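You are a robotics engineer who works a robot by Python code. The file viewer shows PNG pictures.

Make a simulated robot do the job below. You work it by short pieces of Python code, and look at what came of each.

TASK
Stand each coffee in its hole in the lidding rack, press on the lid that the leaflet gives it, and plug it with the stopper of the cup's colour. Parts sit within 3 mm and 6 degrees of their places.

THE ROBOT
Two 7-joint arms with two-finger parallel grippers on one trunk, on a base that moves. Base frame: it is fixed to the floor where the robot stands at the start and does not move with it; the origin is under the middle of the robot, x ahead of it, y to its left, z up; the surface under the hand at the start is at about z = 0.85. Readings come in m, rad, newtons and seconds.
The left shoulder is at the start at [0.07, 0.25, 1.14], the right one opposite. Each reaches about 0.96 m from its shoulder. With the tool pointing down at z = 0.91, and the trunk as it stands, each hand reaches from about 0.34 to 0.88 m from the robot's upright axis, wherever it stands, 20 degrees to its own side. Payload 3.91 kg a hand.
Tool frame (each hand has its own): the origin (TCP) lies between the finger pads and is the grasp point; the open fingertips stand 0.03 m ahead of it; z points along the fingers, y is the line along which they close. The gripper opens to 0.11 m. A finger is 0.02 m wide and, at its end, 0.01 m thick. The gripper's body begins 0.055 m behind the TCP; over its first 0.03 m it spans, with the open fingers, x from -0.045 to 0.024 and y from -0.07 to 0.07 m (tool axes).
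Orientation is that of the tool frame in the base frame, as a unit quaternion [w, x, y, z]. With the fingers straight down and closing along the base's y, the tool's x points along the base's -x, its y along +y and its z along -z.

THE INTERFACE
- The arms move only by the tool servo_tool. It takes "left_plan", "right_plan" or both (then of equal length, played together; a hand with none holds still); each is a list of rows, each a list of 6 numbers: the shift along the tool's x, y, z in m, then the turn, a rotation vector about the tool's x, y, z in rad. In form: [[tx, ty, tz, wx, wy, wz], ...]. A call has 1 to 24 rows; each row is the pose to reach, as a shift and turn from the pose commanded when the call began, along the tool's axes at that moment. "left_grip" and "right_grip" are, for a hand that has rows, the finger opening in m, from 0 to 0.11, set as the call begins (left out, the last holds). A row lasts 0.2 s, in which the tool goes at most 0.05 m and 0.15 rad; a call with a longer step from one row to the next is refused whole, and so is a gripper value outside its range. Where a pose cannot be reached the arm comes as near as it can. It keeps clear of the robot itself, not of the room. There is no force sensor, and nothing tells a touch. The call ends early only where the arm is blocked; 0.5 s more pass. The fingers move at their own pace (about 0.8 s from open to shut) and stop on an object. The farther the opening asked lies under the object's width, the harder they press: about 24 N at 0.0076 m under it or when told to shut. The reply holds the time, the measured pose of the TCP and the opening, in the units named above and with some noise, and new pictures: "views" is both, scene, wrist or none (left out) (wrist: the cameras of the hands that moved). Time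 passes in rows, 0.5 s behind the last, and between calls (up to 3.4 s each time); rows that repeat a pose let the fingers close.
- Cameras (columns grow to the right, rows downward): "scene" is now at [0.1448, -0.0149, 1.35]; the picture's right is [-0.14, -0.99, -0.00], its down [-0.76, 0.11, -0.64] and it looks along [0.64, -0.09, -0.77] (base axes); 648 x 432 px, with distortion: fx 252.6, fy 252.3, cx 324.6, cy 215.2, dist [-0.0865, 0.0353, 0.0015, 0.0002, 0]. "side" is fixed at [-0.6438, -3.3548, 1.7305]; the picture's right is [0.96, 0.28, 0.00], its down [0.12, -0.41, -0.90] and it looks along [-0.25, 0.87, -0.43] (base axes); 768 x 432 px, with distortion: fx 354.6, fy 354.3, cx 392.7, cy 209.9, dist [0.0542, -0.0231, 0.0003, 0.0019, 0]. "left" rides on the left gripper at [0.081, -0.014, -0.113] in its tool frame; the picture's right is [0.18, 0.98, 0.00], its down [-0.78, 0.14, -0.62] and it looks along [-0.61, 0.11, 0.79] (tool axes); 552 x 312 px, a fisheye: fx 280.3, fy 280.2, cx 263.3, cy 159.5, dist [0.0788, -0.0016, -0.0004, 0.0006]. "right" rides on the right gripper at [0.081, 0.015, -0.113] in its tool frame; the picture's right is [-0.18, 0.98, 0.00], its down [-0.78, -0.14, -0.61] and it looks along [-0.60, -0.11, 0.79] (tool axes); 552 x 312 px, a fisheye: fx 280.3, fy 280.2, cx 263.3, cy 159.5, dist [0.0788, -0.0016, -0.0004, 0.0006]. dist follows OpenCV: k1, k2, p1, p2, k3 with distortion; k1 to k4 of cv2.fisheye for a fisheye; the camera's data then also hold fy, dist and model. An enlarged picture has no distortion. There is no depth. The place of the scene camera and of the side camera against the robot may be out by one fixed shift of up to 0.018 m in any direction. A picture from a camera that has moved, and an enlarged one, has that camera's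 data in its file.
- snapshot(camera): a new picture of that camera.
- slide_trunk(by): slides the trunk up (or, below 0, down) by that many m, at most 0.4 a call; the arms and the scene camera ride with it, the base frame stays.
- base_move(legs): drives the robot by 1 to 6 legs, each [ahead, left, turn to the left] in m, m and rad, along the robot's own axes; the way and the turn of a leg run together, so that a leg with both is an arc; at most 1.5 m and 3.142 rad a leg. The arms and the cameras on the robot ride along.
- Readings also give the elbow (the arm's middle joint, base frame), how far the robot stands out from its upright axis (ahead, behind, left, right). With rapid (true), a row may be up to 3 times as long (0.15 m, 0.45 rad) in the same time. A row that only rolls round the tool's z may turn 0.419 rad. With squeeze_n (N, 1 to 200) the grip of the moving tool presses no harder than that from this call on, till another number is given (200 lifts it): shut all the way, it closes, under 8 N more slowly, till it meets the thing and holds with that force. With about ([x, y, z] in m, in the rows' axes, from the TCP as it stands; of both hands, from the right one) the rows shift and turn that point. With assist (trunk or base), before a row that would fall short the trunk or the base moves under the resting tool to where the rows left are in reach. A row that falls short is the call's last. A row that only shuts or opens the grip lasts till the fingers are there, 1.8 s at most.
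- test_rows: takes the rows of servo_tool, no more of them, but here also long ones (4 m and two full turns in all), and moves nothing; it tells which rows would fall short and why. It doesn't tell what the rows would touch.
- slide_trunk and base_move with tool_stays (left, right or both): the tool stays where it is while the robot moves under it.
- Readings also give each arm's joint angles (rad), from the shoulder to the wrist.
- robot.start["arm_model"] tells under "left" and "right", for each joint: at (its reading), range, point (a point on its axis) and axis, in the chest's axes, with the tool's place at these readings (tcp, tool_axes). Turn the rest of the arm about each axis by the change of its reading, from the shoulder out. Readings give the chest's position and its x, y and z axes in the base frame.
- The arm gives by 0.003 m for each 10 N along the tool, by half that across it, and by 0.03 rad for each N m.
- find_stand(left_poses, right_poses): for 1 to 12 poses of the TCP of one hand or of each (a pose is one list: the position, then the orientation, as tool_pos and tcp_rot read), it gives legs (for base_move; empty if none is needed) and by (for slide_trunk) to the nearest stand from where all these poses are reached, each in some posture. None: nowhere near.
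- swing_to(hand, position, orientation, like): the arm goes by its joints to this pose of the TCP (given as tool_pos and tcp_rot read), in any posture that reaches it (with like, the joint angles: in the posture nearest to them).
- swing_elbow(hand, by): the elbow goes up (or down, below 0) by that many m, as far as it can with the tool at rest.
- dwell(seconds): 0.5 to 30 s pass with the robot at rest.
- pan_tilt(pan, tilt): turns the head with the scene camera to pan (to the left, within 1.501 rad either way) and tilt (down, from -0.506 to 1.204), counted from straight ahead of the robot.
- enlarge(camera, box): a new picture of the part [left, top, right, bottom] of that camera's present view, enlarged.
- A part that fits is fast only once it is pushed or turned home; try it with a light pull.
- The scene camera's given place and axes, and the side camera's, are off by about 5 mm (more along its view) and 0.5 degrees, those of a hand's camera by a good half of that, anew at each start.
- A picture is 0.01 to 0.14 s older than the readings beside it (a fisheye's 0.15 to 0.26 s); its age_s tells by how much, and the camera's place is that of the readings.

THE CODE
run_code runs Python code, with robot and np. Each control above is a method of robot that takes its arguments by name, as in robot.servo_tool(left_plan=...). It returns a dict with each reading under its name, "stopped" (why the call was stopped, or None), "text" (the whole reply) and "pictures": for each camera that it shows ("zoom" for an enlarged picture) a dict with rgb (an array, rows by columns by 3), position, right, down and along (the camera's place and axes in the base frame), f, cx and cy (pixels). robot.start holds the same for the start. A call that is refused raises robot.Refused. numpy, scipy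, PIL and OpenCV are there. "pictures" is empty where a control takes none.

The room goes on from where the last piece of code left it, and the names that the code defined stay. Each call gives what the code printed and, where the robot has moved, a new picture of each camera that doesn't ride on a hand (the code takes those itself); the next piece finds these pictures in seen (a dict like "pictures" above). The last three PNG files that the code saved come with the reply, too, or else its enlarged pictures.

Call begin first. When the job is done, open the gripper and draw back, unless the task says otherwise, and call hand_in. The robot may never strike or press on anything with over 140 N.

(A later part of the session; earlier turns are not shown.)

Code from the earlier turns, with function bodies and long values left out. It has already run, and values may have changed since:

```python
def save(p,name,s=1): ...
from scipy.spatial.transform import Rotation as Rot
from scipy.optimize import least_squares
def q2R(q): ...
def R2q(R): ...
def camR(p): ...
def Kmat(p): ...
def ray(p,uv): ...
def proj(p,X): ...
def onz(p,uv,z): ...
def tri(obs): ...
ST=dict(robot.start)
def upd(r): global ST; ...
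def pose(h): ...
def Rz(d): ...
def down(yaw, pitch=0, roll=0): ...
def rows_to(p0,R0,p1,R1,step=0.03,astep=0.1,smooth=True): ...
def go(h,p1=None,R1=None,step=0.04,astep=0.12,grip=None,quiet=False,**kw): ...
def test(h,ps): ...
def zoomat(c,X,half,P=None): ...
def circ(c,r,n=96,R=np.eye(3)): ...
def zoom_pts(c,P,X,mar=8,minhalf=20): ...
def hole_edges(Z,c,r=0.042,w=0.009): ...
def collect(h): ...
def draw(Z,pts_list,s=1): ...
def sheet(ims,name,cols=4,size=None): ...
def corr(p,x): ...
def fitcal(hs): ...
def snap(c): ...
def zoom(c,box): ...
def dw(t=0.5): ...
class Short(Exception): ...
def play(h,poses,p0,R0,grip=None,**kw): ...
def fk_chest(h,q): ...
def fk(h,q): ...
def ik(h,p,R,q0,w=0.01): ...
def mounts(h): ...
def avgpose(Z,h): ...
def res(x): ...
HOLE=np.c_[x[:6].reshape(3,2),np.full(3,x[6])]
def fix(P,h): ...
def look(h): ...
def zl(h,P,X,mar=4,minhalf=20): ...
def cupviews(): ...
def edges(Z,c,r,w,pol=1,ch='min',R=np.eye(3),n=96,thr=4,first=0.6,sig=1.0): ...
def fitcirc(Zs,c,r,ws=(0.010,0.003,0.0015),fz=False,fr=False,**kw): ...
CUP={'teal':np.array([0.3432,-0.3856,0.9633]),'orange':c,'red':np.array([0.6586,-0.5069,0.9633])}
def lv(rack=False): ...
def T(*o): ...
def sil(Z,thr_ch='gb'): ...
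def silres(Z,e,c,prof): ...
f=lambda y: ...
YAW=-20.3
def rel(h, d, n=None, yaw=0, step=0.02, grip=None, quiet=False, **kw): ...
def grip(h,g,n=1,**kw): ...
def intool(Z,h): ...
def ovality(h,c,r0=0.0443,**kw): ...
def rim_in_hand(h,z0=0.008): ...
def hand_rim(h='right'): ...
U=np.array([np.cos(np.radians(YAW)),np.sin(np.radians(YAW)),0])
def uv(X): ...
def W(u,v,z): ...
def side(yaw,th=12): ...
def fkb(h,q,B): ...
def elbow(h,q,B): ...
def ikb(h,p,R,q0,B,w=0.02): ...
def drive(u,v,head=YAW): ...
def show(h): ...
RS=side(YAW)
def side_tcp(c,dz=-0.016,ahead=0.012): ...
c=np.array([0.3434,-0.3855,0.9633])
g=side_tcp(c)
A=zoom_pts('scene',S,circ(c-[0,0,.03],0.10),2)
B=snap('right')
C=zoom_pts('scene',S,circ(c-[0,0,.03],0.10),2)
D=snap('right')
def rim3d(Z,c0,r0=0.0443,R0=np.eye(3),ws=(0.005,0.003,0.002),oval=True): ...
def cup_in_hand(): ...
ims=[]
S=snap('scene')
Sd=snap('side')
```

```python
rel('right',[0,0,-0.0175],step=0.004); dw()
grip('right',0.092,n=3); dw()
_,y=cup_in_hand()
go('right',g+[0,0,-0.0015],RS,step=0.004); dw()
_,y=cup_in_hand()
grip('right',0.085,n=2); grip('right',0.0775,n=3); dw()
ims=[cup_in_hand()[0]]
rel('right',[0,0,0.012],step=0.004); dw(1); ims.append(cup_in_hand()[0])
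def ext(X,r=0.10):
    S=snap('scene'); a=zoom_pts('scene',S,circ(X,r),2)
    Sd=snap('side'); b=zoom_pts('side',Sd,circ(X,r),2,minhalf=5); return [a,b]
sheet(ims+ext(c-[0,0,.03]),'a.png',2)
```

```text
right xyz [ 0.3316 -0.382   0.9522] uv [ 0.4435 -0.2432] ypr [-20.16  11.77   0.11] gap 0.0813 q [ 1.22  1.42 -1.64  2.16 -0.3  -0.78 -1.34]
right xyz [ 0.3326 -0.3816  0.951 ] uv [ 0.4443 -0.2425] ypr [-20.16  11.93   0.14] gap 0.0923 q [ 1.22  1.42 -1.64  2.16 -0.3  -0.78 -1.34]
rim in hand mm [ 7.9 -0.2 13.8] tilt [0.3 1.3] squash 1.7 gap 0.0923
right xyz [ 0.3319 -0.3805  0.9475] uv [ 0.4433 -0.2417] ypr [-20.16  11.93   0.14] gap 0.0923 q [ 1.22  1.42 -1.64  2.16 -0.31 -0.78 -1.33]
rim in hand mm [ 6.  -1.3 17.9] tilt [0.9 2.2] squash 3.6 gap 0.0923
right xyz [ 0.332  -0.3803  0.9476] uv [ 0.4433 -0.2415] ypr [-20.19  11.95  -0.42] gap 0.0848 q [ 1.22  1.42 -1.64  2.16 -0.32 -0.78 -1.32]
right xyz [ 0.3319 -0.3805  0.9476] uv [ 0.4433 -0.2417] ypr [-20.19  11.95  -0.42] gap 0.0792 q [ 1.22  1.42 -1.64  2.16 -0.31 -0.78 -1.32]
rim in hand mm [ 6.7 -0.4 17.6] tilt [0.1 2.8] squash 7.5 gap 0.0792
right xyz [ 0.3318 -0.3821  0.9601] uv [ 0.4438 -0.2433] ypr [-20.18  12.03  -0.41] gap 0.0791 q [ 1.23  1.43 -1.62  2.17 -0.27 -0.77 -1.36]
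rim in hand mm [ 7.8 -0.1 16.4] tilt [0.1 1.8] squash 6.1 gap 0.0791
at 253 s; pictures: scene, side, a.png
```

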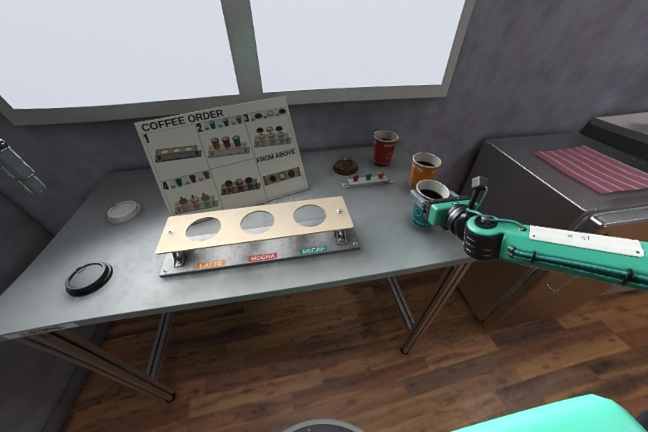

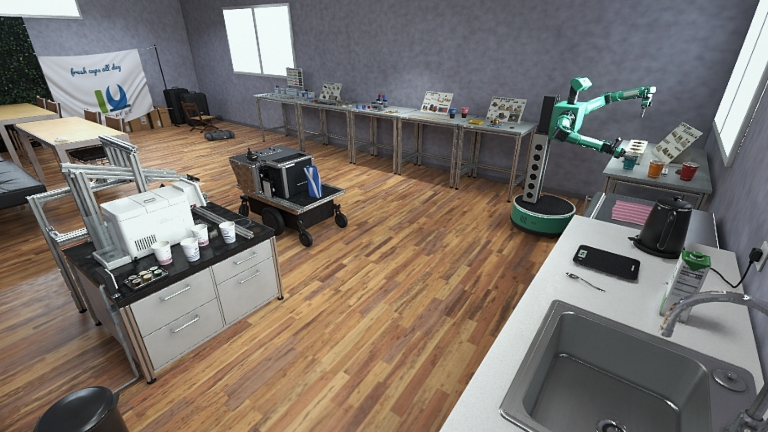

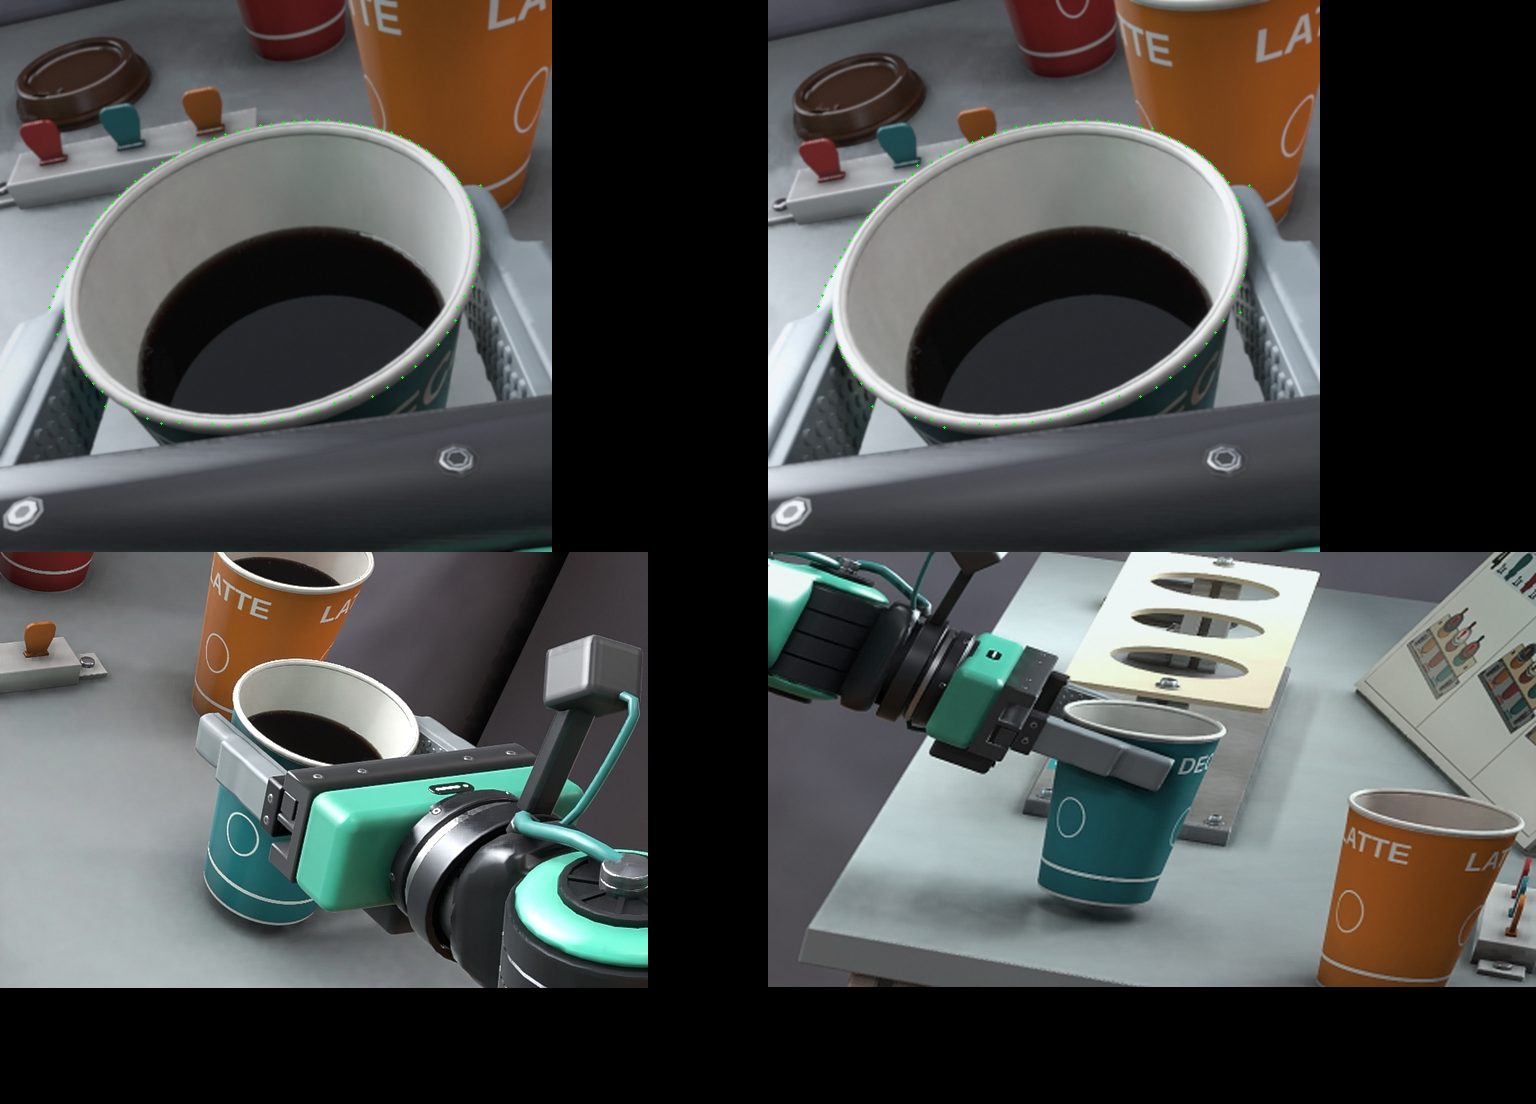

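```python
p=pose('right')[0]
go('right',[p[0],p[1],1.075],RS,step=0.015)
RP=side(YAW,11)
h=HOLE[2]; tp=np.array([h[0],h[1],0])-0.0075*U
go('right',tp+[0,0,1.075],RP,step=0.022); dw()
go('right',tp+[0,0,1.045],RP,step=0.01); dw(1)
im,y=cup_in_hand()
sheet([im,snap('right')]['__len__'] and [im] + ext(h+[0,0,.03]) if False else [im,snap('right')]+ext(h+[0,0,.03]),'a.png',2)
```

```text
code37:9: SyntaxWarning: list indices must be integers or slices, not str; perhaps you missed a comma?
  sheet([im,snap('right')]['__len__'] and [im] + ext(h+[0,0,.03]) if False else [im,snap('right')]+ext(h+[0,0,.03]),'a.png',2)
right xyz [ 0.3314 -0.3812  1.0745] uv [ 0.4431 -0.2425] ypr [-20.24  11.75   0.2 ] gap 0.0791 q [ 1.41  1.49 -1.48  2.25  0.2  -0.78 -1.72]
right xyz [ 0.4472 -0.0778  1.077 ] uv [0.4464 0.0822] ypr [-20.29  11.32  -0.12] gap 0.0791 q [ 1.44  0.58 -1.5   2.22  0.1  -1.66 -1.62]
right xyz [ 0.4454 -0.077   1.044 ] uv [0.4444 0.0823] ypr [-20.71  10.95   0.1 ] gap 0.0791 q [ 1.39  0.58 -1.55  2.22  0.02 -1.66 -1.58]
rim in hand mm [ 6.1 -0.6 18. ] tilt [0.5 2.7] squash 8.1 gap 0.0791
at 264 s; pictures: scene, side, a.png
```

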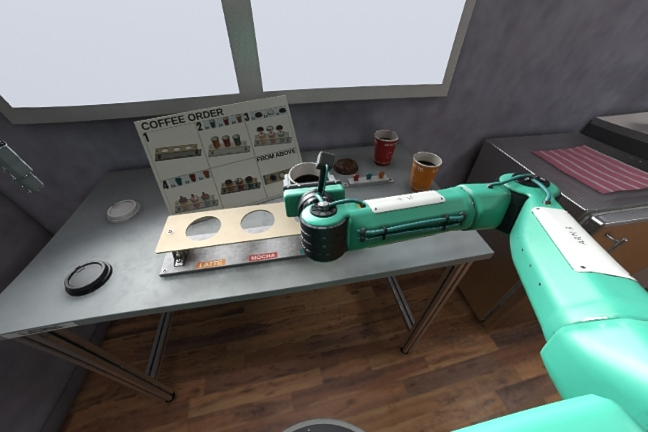

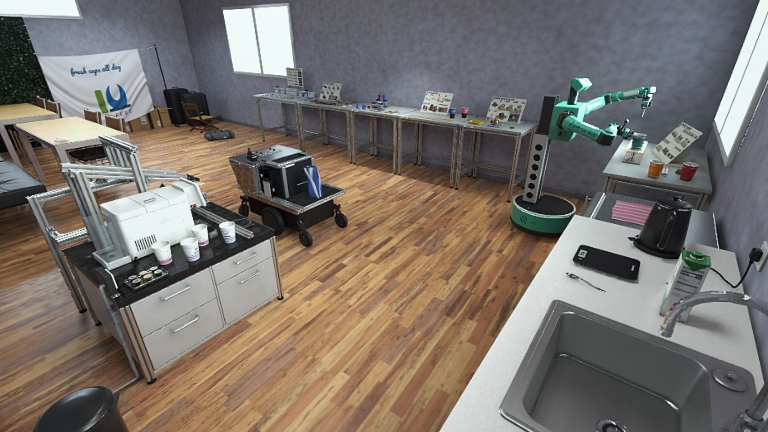

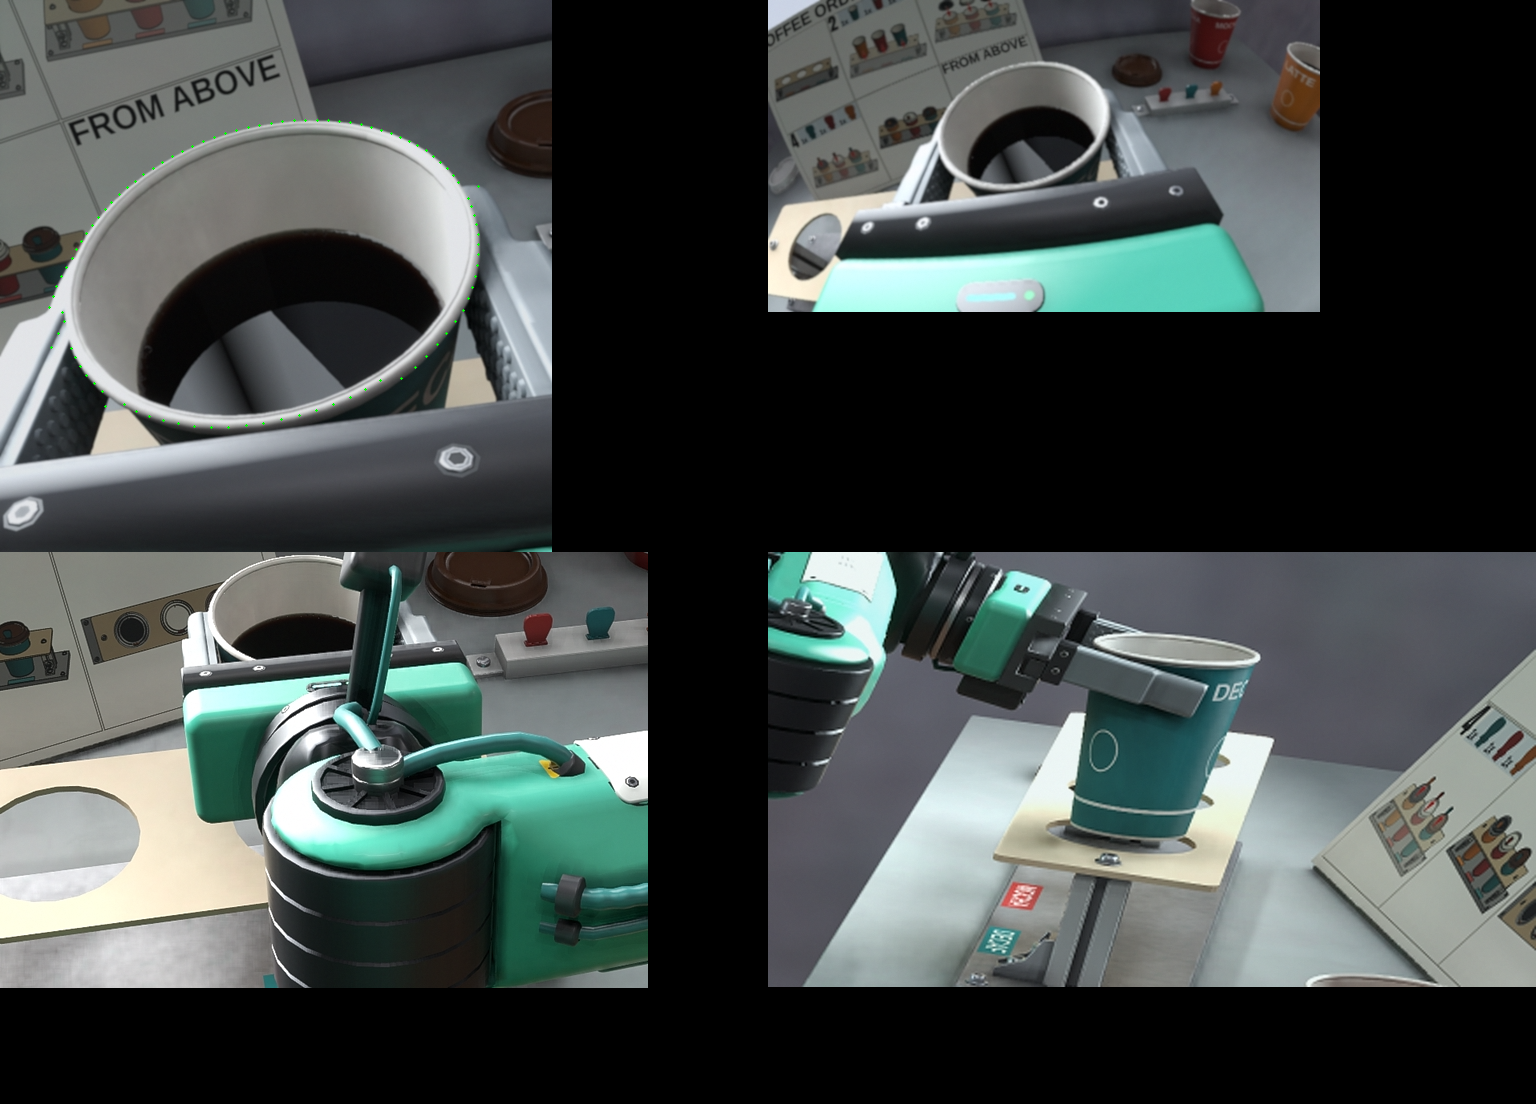

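```python
Sd=snap('side'); Z=zoom_pts('side',Sd,circ(h+[0,0,0.05],0.075),2,minhalf=5)
print(Z['f'],Z['rgb'].shape)
zr=pose('right')[0][2]+0.016
pts=[(proj(Z,circ(hh,0.0409,48)),'blue') for hh in HOLE]+[(proj(Z,circ([h[0],h[1],zr],0.0443,48)),'red'),(proj(Z,circ([h[0],h[1],zr-0.1133],0.031,48)),'lime')]
draw(Z,pts,2).save('a.png')
```

```text
5609.4 (435, 768, 3)
at 264 s; pictures: a.png
```

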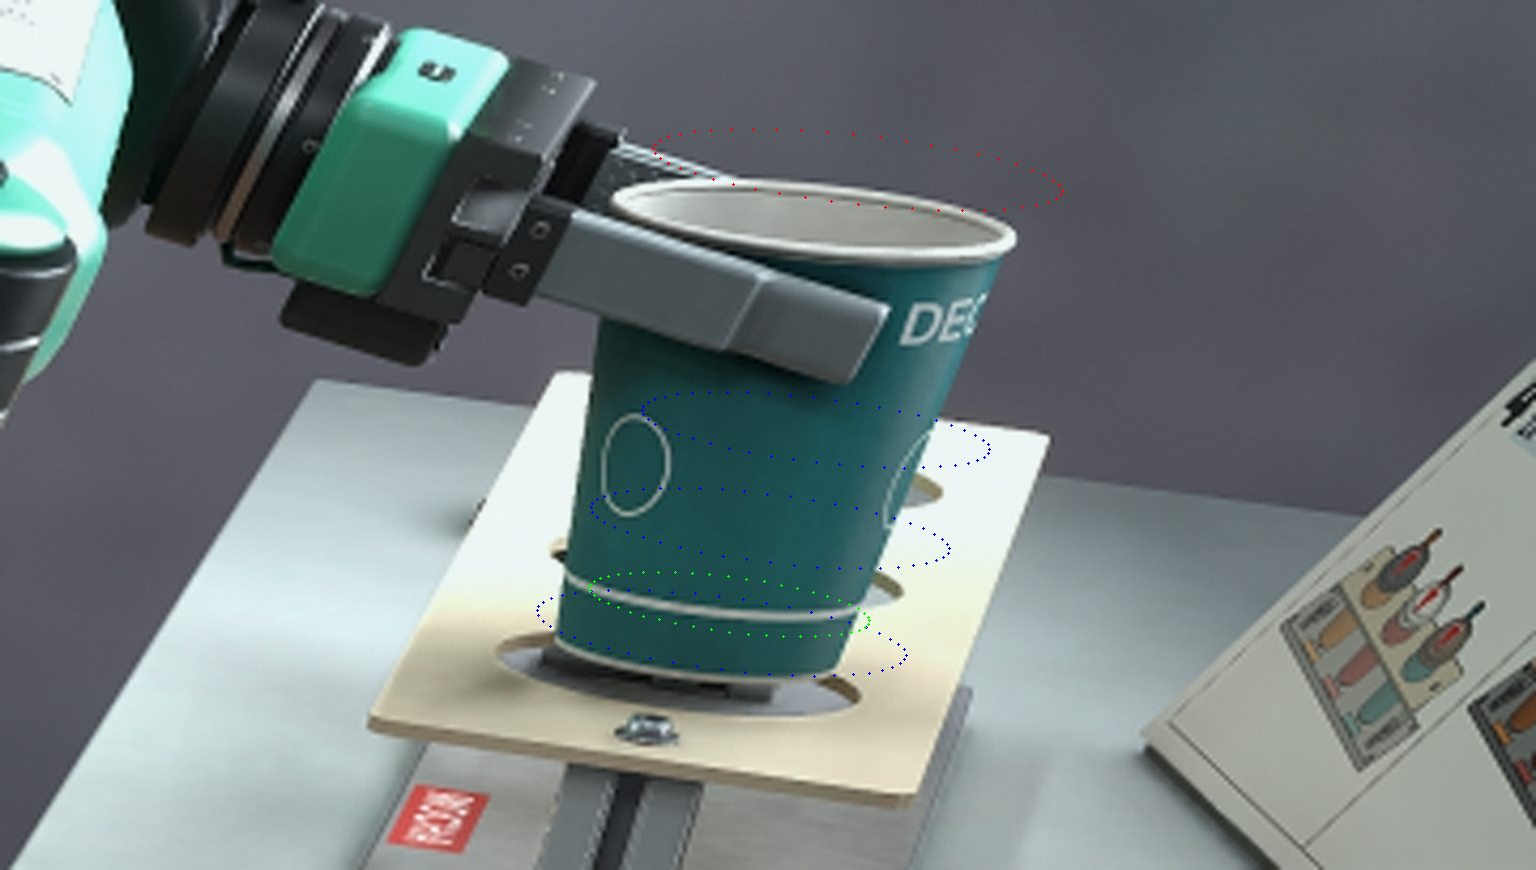

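```python
go('right',tp+[0,0,0.965]-0.0005*U,RS,step=0.01); dw()
im,y=cup_in_hand()
def sideview(X,r=0.075,s=1.5):
    Sd=snap('side'); return draw(zoom_pts('side',Sd,circ(np.array(X)-0.009*U-[0,0,0.008],r),2,minhalf=5),[],s)
sideview(h+[0,0,-0.01],0.09,2).save('a.png'); im.save('b.png')
```

```text
right xyz [ 0.4426 -0.0764  0.964 ] uv [0.4416 0.0819] ypr [-20.07  11.67   0.17] gap 0.0791 q [ 1.27  0.58 -1.65  2.17 -0.14 -1.6  -1.51]
rim in hand mm [ 4.9 -1.  19.4] tilt [0.7 3.7] squash 9.9 gap 0.0791
at 267 s; pictures: scene, side, a.png, b.png
```

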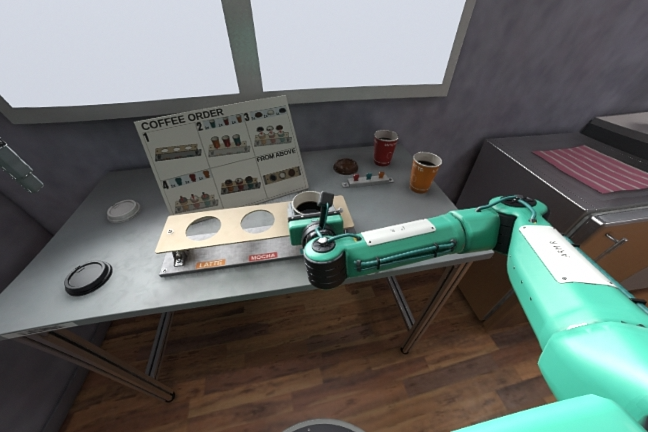

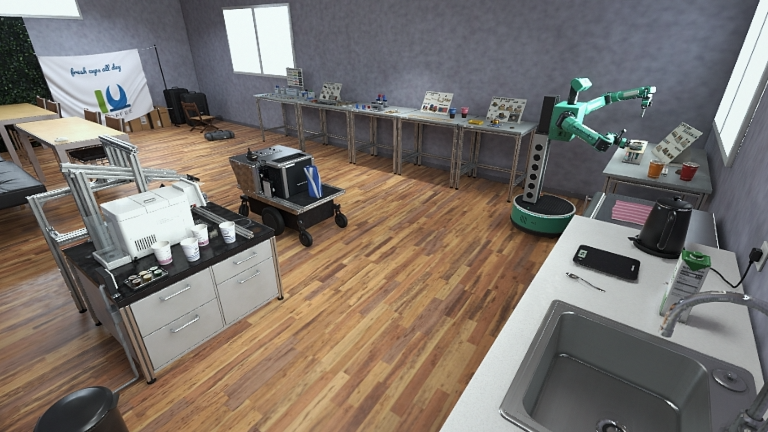

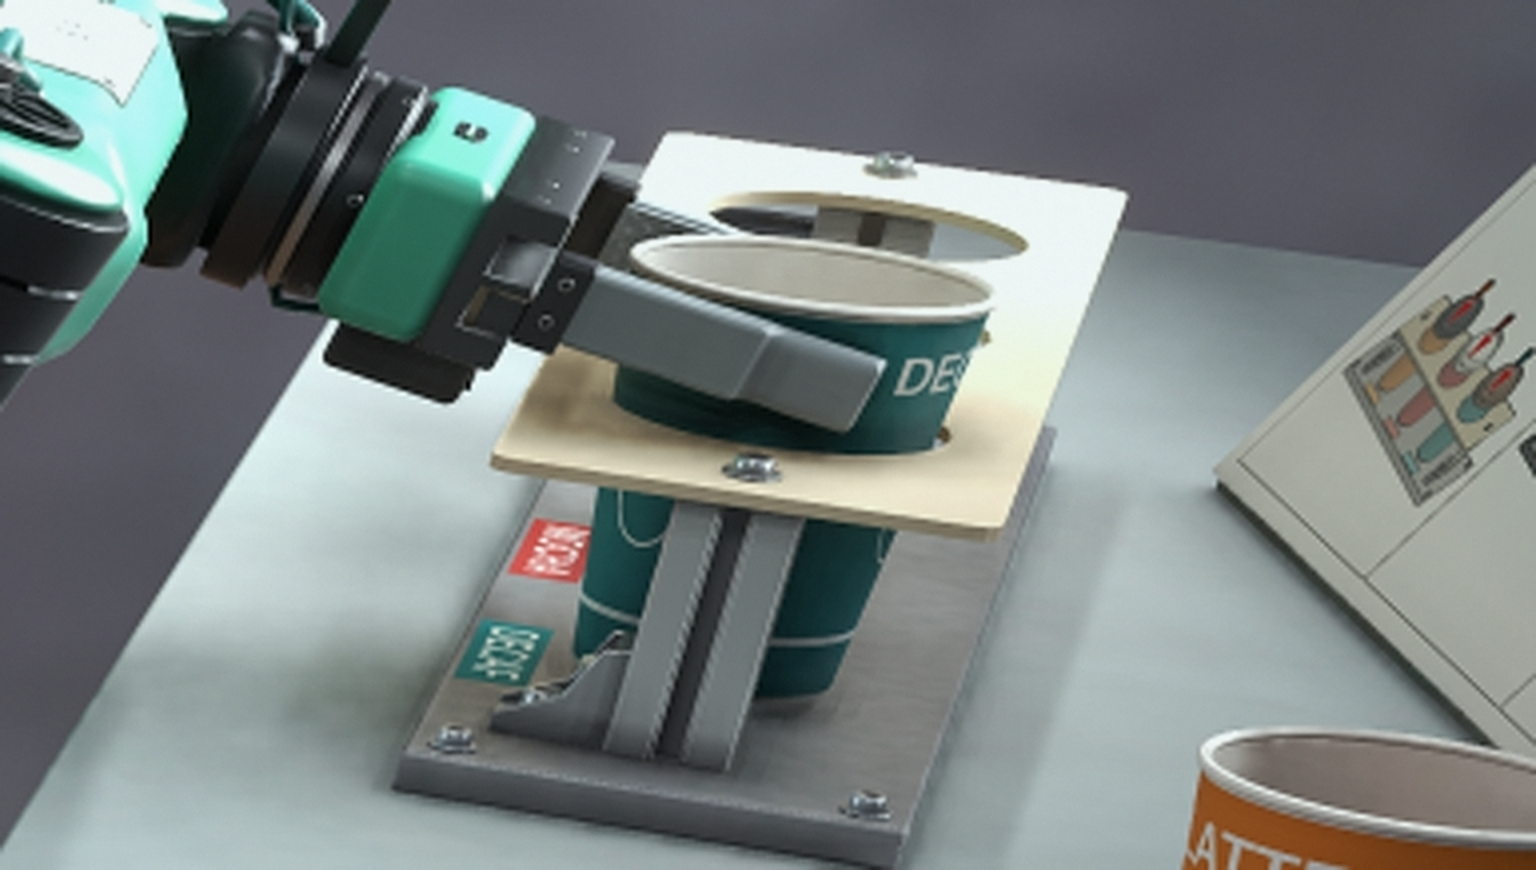

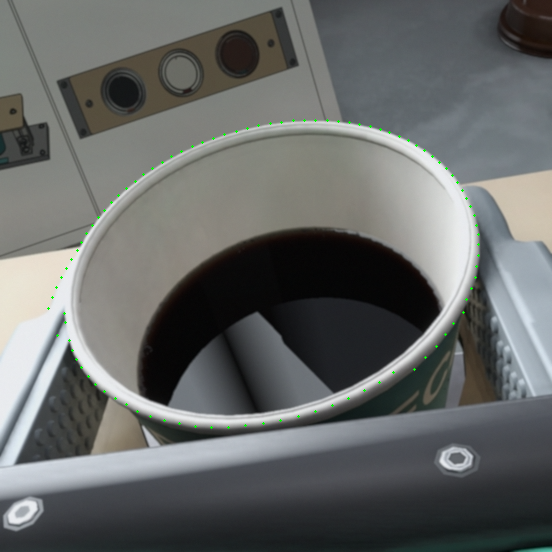

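```python
rel('right',0.0015*U+[0,0,-0.0052],step=0.002); dw()
a,y=cup_in_hand(); b=sideview(h+[0,0,-0.01],0.09,1)
grip('right',0.088,n=2); dw(); grip('right',0.104,n=2)
c2,y=cup_in_hand()
rel('right',[0,0,0.06],step=0.015)
d=sideview(h+[0,0,-0.01],0.09,1)
sheet([a,b,c2,d],'a.png',2)
go('right',W(0.37,0.082,1.04),RS); dw()
P=look('right'); Z=zl('right',P,circ([h[0],h[1],0.9733],0.056)); cc,r,E,m=fitcirc([Z],[h[0],h[1],0.9733],0.0443,ws=(0.006,0.003,0.002),fr=True); print(cc,h,r,m)
draw(Z,[(E[0],'lime'),(proj(Z,circ(cc,r)),'red')]).save('b.png')
```

```text
right xyz [ 0.4426 -0.0781  0.9603] uv [0.4422 0.0803] ypr [-20.06  11.51   0.14] gap 0.0791 q [ 1.26  0.58 -1.65  2.16 -0.15 -1.59 -1.5 ]
rim in hand mm [ 5.8 -0.7 18.6] tilt [0.4 3.4] squash 8.6 gap 0.0791
right xyz [ 0.4438 -0.0773  0.9593] uv [0.4431 0.0815] ypr [-19.91  12.11   0.06] gap 0.088 q [ 1.26  0.58 -1.65  2.16 -0.14 -1.59 -1.51]
right xyz [ 0.4437 -0.0773  0.9595] uv [0.443  0.0814] ypr [-20.    12.09   0.15] gap 0.1041 q [ 1.26  0.58 -1.65  2.16 -0.14 -1.59 -1.51]
rim in hand mm [ 6.5 -1.7 19.3] tilt [0.7 2.1] squash 5.0 gap 0.1041
right xyz [ 0.4439 -0.0771  1.0181] uv [0.4431 0.0817] ypr [-20.09  12.19   0.1 ] gap 0.1041 q [ 1.35  0.59 -1.57  2.21 -0.02 -1.63 -1.57]
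right xyz [ 0.3742 -0.0508  1.0403] uv [0.3686 0.0822] ypr [-20.44  11.66  -0.2 ] gap 0.1041 q [ 1.35  0.56 -1.57  2.4  -0.02 -1.86 -1.58]
[ 0.4522 -0.0817  0.9747] [ 0.4517 -0.0797  0.9393] 0.0443 0.6400140721777269
at 274 s; pictures: scene, side, a.png, b.png
```

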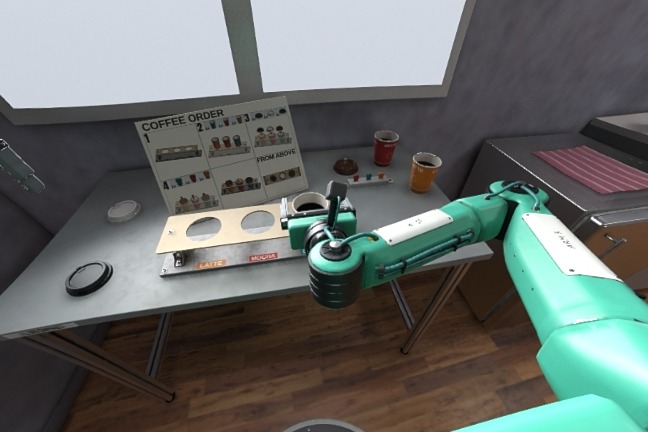

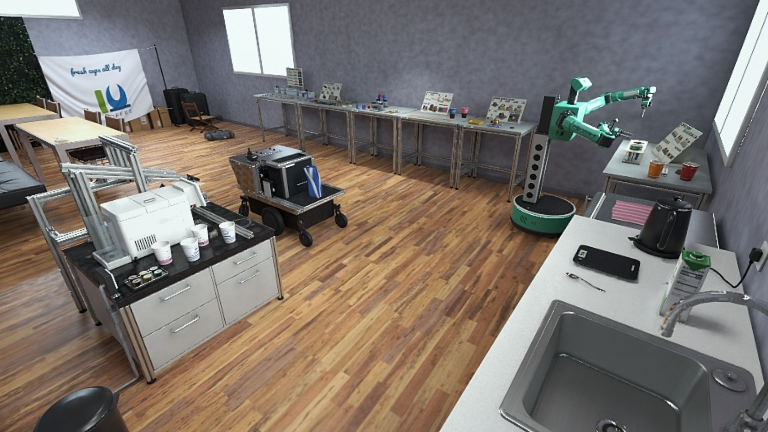

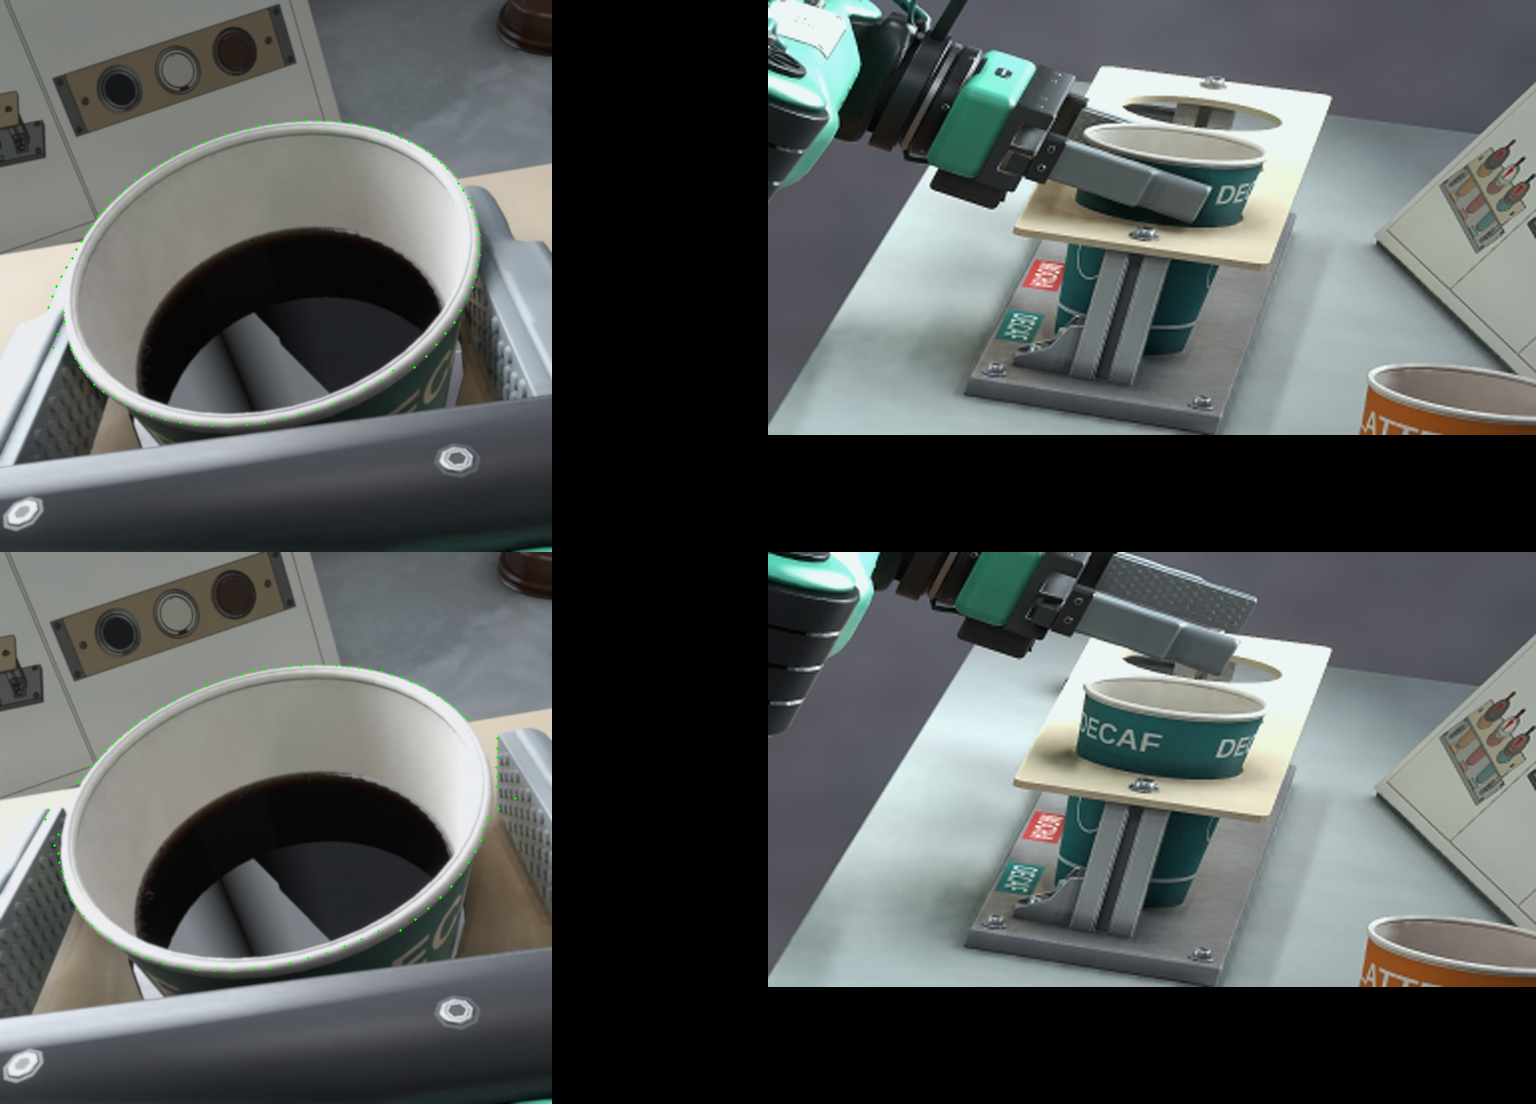

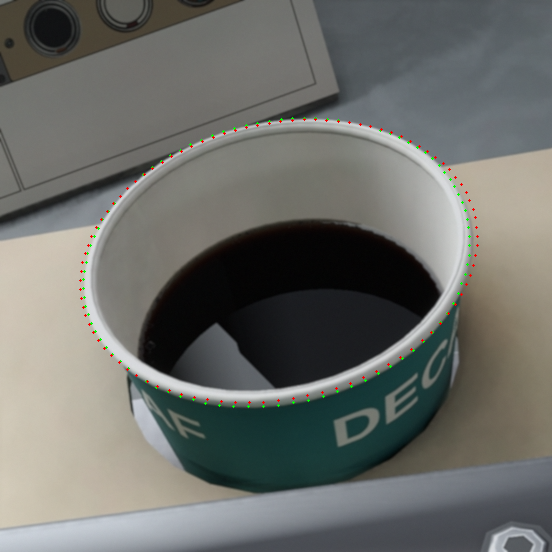

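```python
def pick_cup(name):
    c=CUP[name]; g=side_tcp(c,-0.017,0.010)
    go('right',g-0.075*U+[0,0,0.085],RS,step=0.035,grip=0.11); dw()
    P=look('right'); Z=zl('right',P,circ(c,0.056)); cc,r,E,m=fitcirc([Z],c,0.0443,ws=(0.006,0.003,0.002),fz=True); print(cc,c,r,m)
    c=(c+cc)/2; g=side_tcp(c,-0.017,0.010)
    go('right',g-0.02*U+[0,0,0.035],RS,step=0.025,quiet=True)
    go('right',g,RS,step=0.012); dw()
    cup_in_hand()
    grip('right',0.090,n=2); grip('right',0.085,n=2); grip('right',0.0775,n=3); dw()
    ims=[cup_in_hand()[0]]
    rel('right',[0,0,0.012],step=0.004); dw(1); ims.append(cup_in_hand()[0])
    sheet(ims+ext(c-[0,0,.03]),'a.png',2)
go('right',W(0.40,0.06,1.08),RS,quiet=True)
go('right',W(0.48,-0.25,1.08),RS,quiet=True)
pick_cup('orange')
```

```text
right xyz [ 0.3869 -0.4777  1.0322] uv [ 0.5286 -0.3138] ypr [-20.44  11.94  -0.32] gap 0.1101 q [ 1.31  1.39 -1.45  1.9   0.11 -0.52 -1.68]
[ 0.4659 -0.5066  0.9633] [ 0.4656 -0.5059  0.9633] 0.04474605896155382 0.3125854984576508
right xyz [ 0.4565 -0.5024  0.9488] uv [ 0.6024 -0.3128] ypr [-20.16  12.09   0.17] gap 0.1101 q [ 1.14  1.18 -1.39  1.6  -0.14 -0.42 -1.51]
rim in hand mm [ 4.8 -0.2 20.3] tilt [1.  3.9] squash 6.4 gap 0.1101
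right xyz [ 0.4564 -0.5023  0.9486] uv [ 0.6023 -0.3128] ypr [-19.93  12.24   0.25] gap 0.0901 q [ 1.14  1.18 -1.4   1.6  -0.14 -0.42 -1.52]
right xyz [ 0.4566 -0.5021  0.9485] uv [ 0.6024 -0.3125] ypr [-19.93  12.24   0.25] gap 0.0847 q [ 1.14  1.18 -1.4   1.6  -0.13 -0.42 -1.52]
right xyz [ 0.4569 -0.5019  0.9484] uv [ 0.6026 -0.3122] ypr [-20.    11.93   0.12] gap 0.0786 q [ 1.14  1.18 -1.39  1.6  -0.15 -0.42 -1.51]
rim in hand mm [10.5  0.2 14. ] tilt [ 0.6 -0.3] squash 3.8 gap 0.0785
right xyz [ 0.4566 -0.5035  0.9609] uv [ 0.6029 -0.3138] ypr [-20.07  12.1    0.08] gap 0.0784 q [ 1.17  1.19 -1.41  1.62 -0.1  -0.43 -1.54]
rim in hand mm [10.4  0.2 14. ] tilt [ 0.5 -0.4] squash 4.1 gap 0.0784
at 289 s; pictures: scene, side, a.png
```

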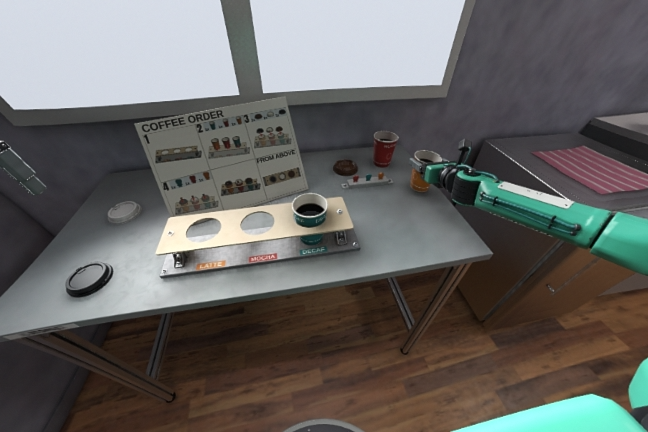

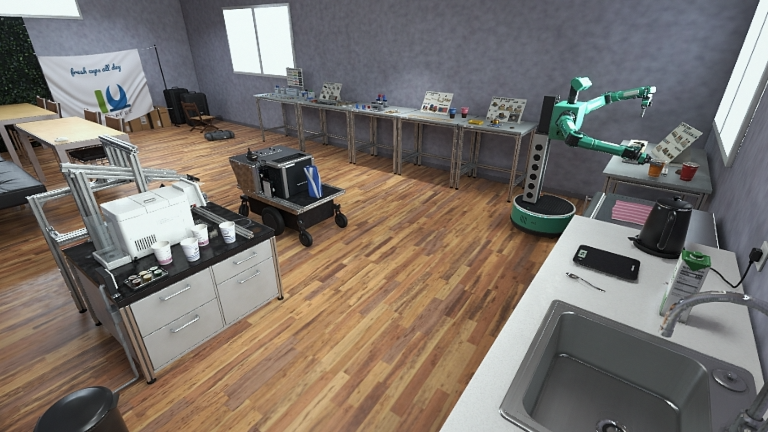

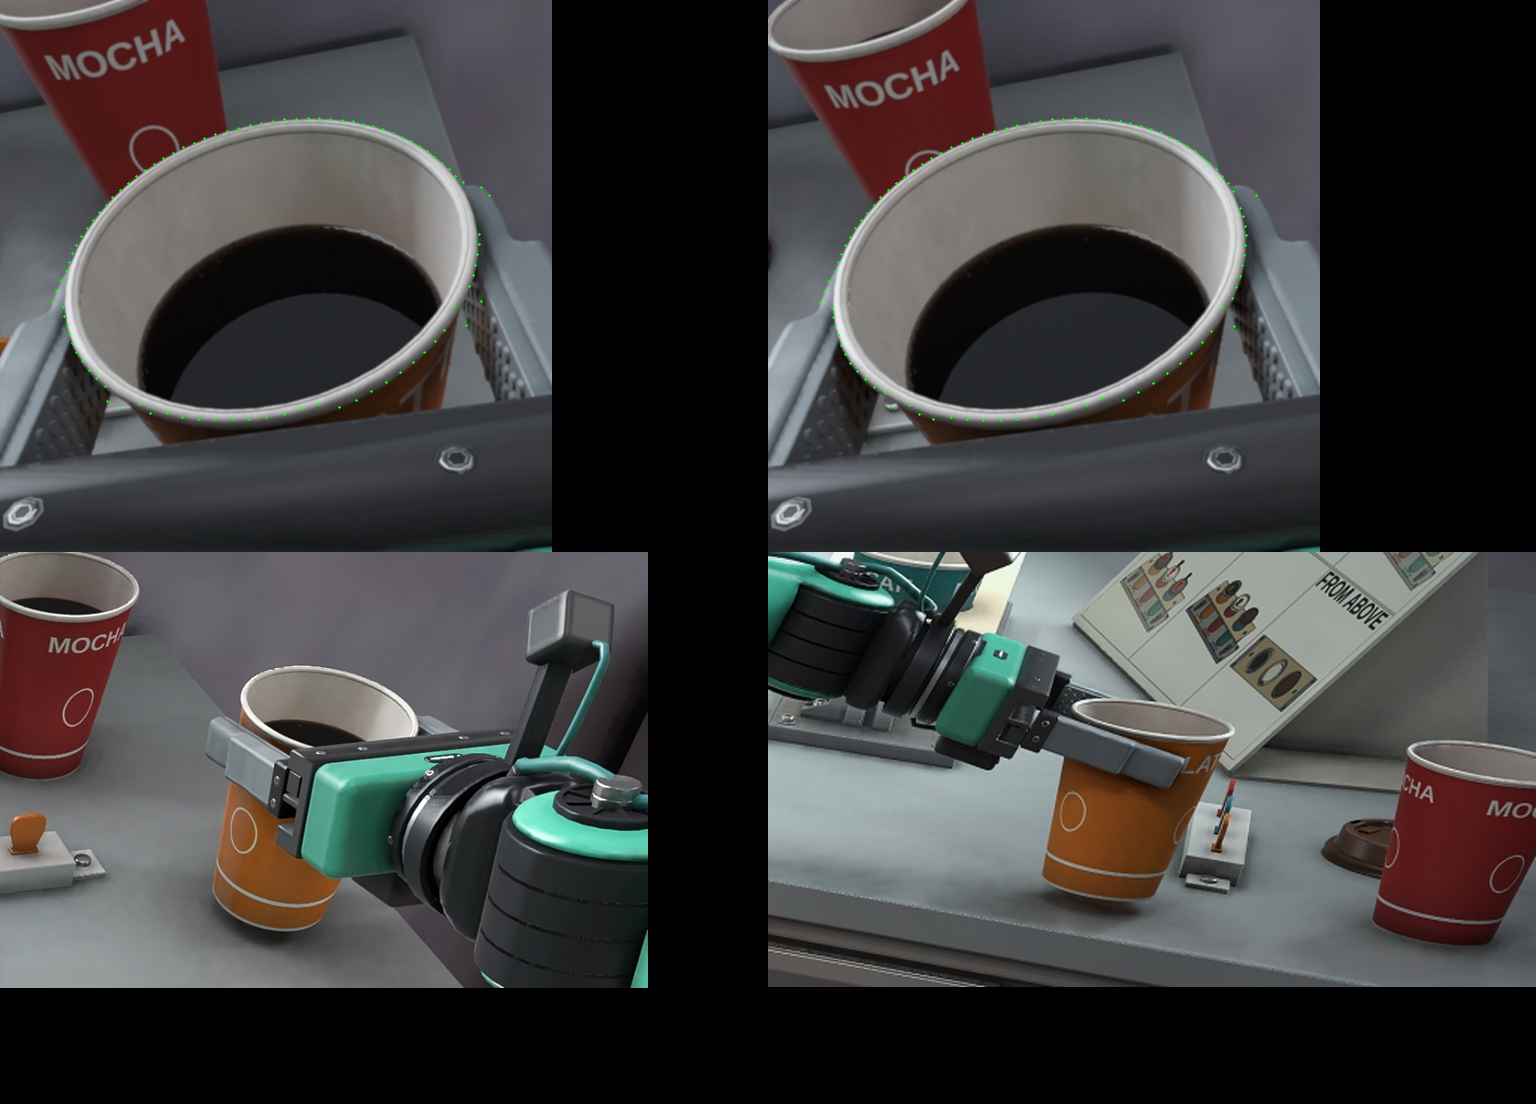

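```python
p=pose('right')[0]
go('right',[p[0],p[1],1.10],RS,step=0.015,quiet=True)
go('right',W(0.44,-0.12,1.10),RS,step=0.022,quiet=True)
h=HOLE[0]; tp=np.array([h[0],h[1],0])-0.0095*U
go('right',W(0.44,0.10,1.10),RS,step=0.022,quiet=True)
go('right',tp+[0,0,1.10],RS,step=0.022); dw()
go('right',tp+[0,0,1.046],RS,step=0.012); dw(1)
im,y=cup_in_hand()
def overlay(h,zr):
    Sd=snap('side'); Z=zoom_pts('side',Sd,circ(h+[0,0,0.04],0.075),2,minhalf=5); off=np.array([-43,42])/2*Z['f']/5609.4
    pts=[(proj(Z,circ(hh,0.0409,48))+off,'blue') for hh in HOLE]+[(proj(Z,circ([h[0],h[1],zr],0.0443,48))+off,'red'),(proj(Z,circ([h[0],h[1],zr-0.1133],0.031,48))+off,'lime')]
    return draw(Z,pts,2)
overlay(h,pose('right')[0][2]+0.014).save('a.png'); sheet([im,snap('left')],'b.png')
```

```text
right xyz [0.5296 0.1629 1.0987] uv [0.4402 0.3365] ypr [-20.21  11.81  -0.12] gap 0.0784 q [ 1.54 -0.09 -1.54  1.7   0.18 -1.8  -1.55]
right xyz [0.5311 0.1638 1.0449] uv [0.4413 0.3379] ypr [-20.27  12.04   0.41] gap 0.0784 q [ 1.48 -0.09 -1.62  1.69  0.12 -1.78 -1.5 ]
rim in hand mm [10.6  0.5 14.8] tilt [0.1 0.4] squash 5.1 gap 0.0784
at 307 s; pictures: scene, side, a.png, b.png
```

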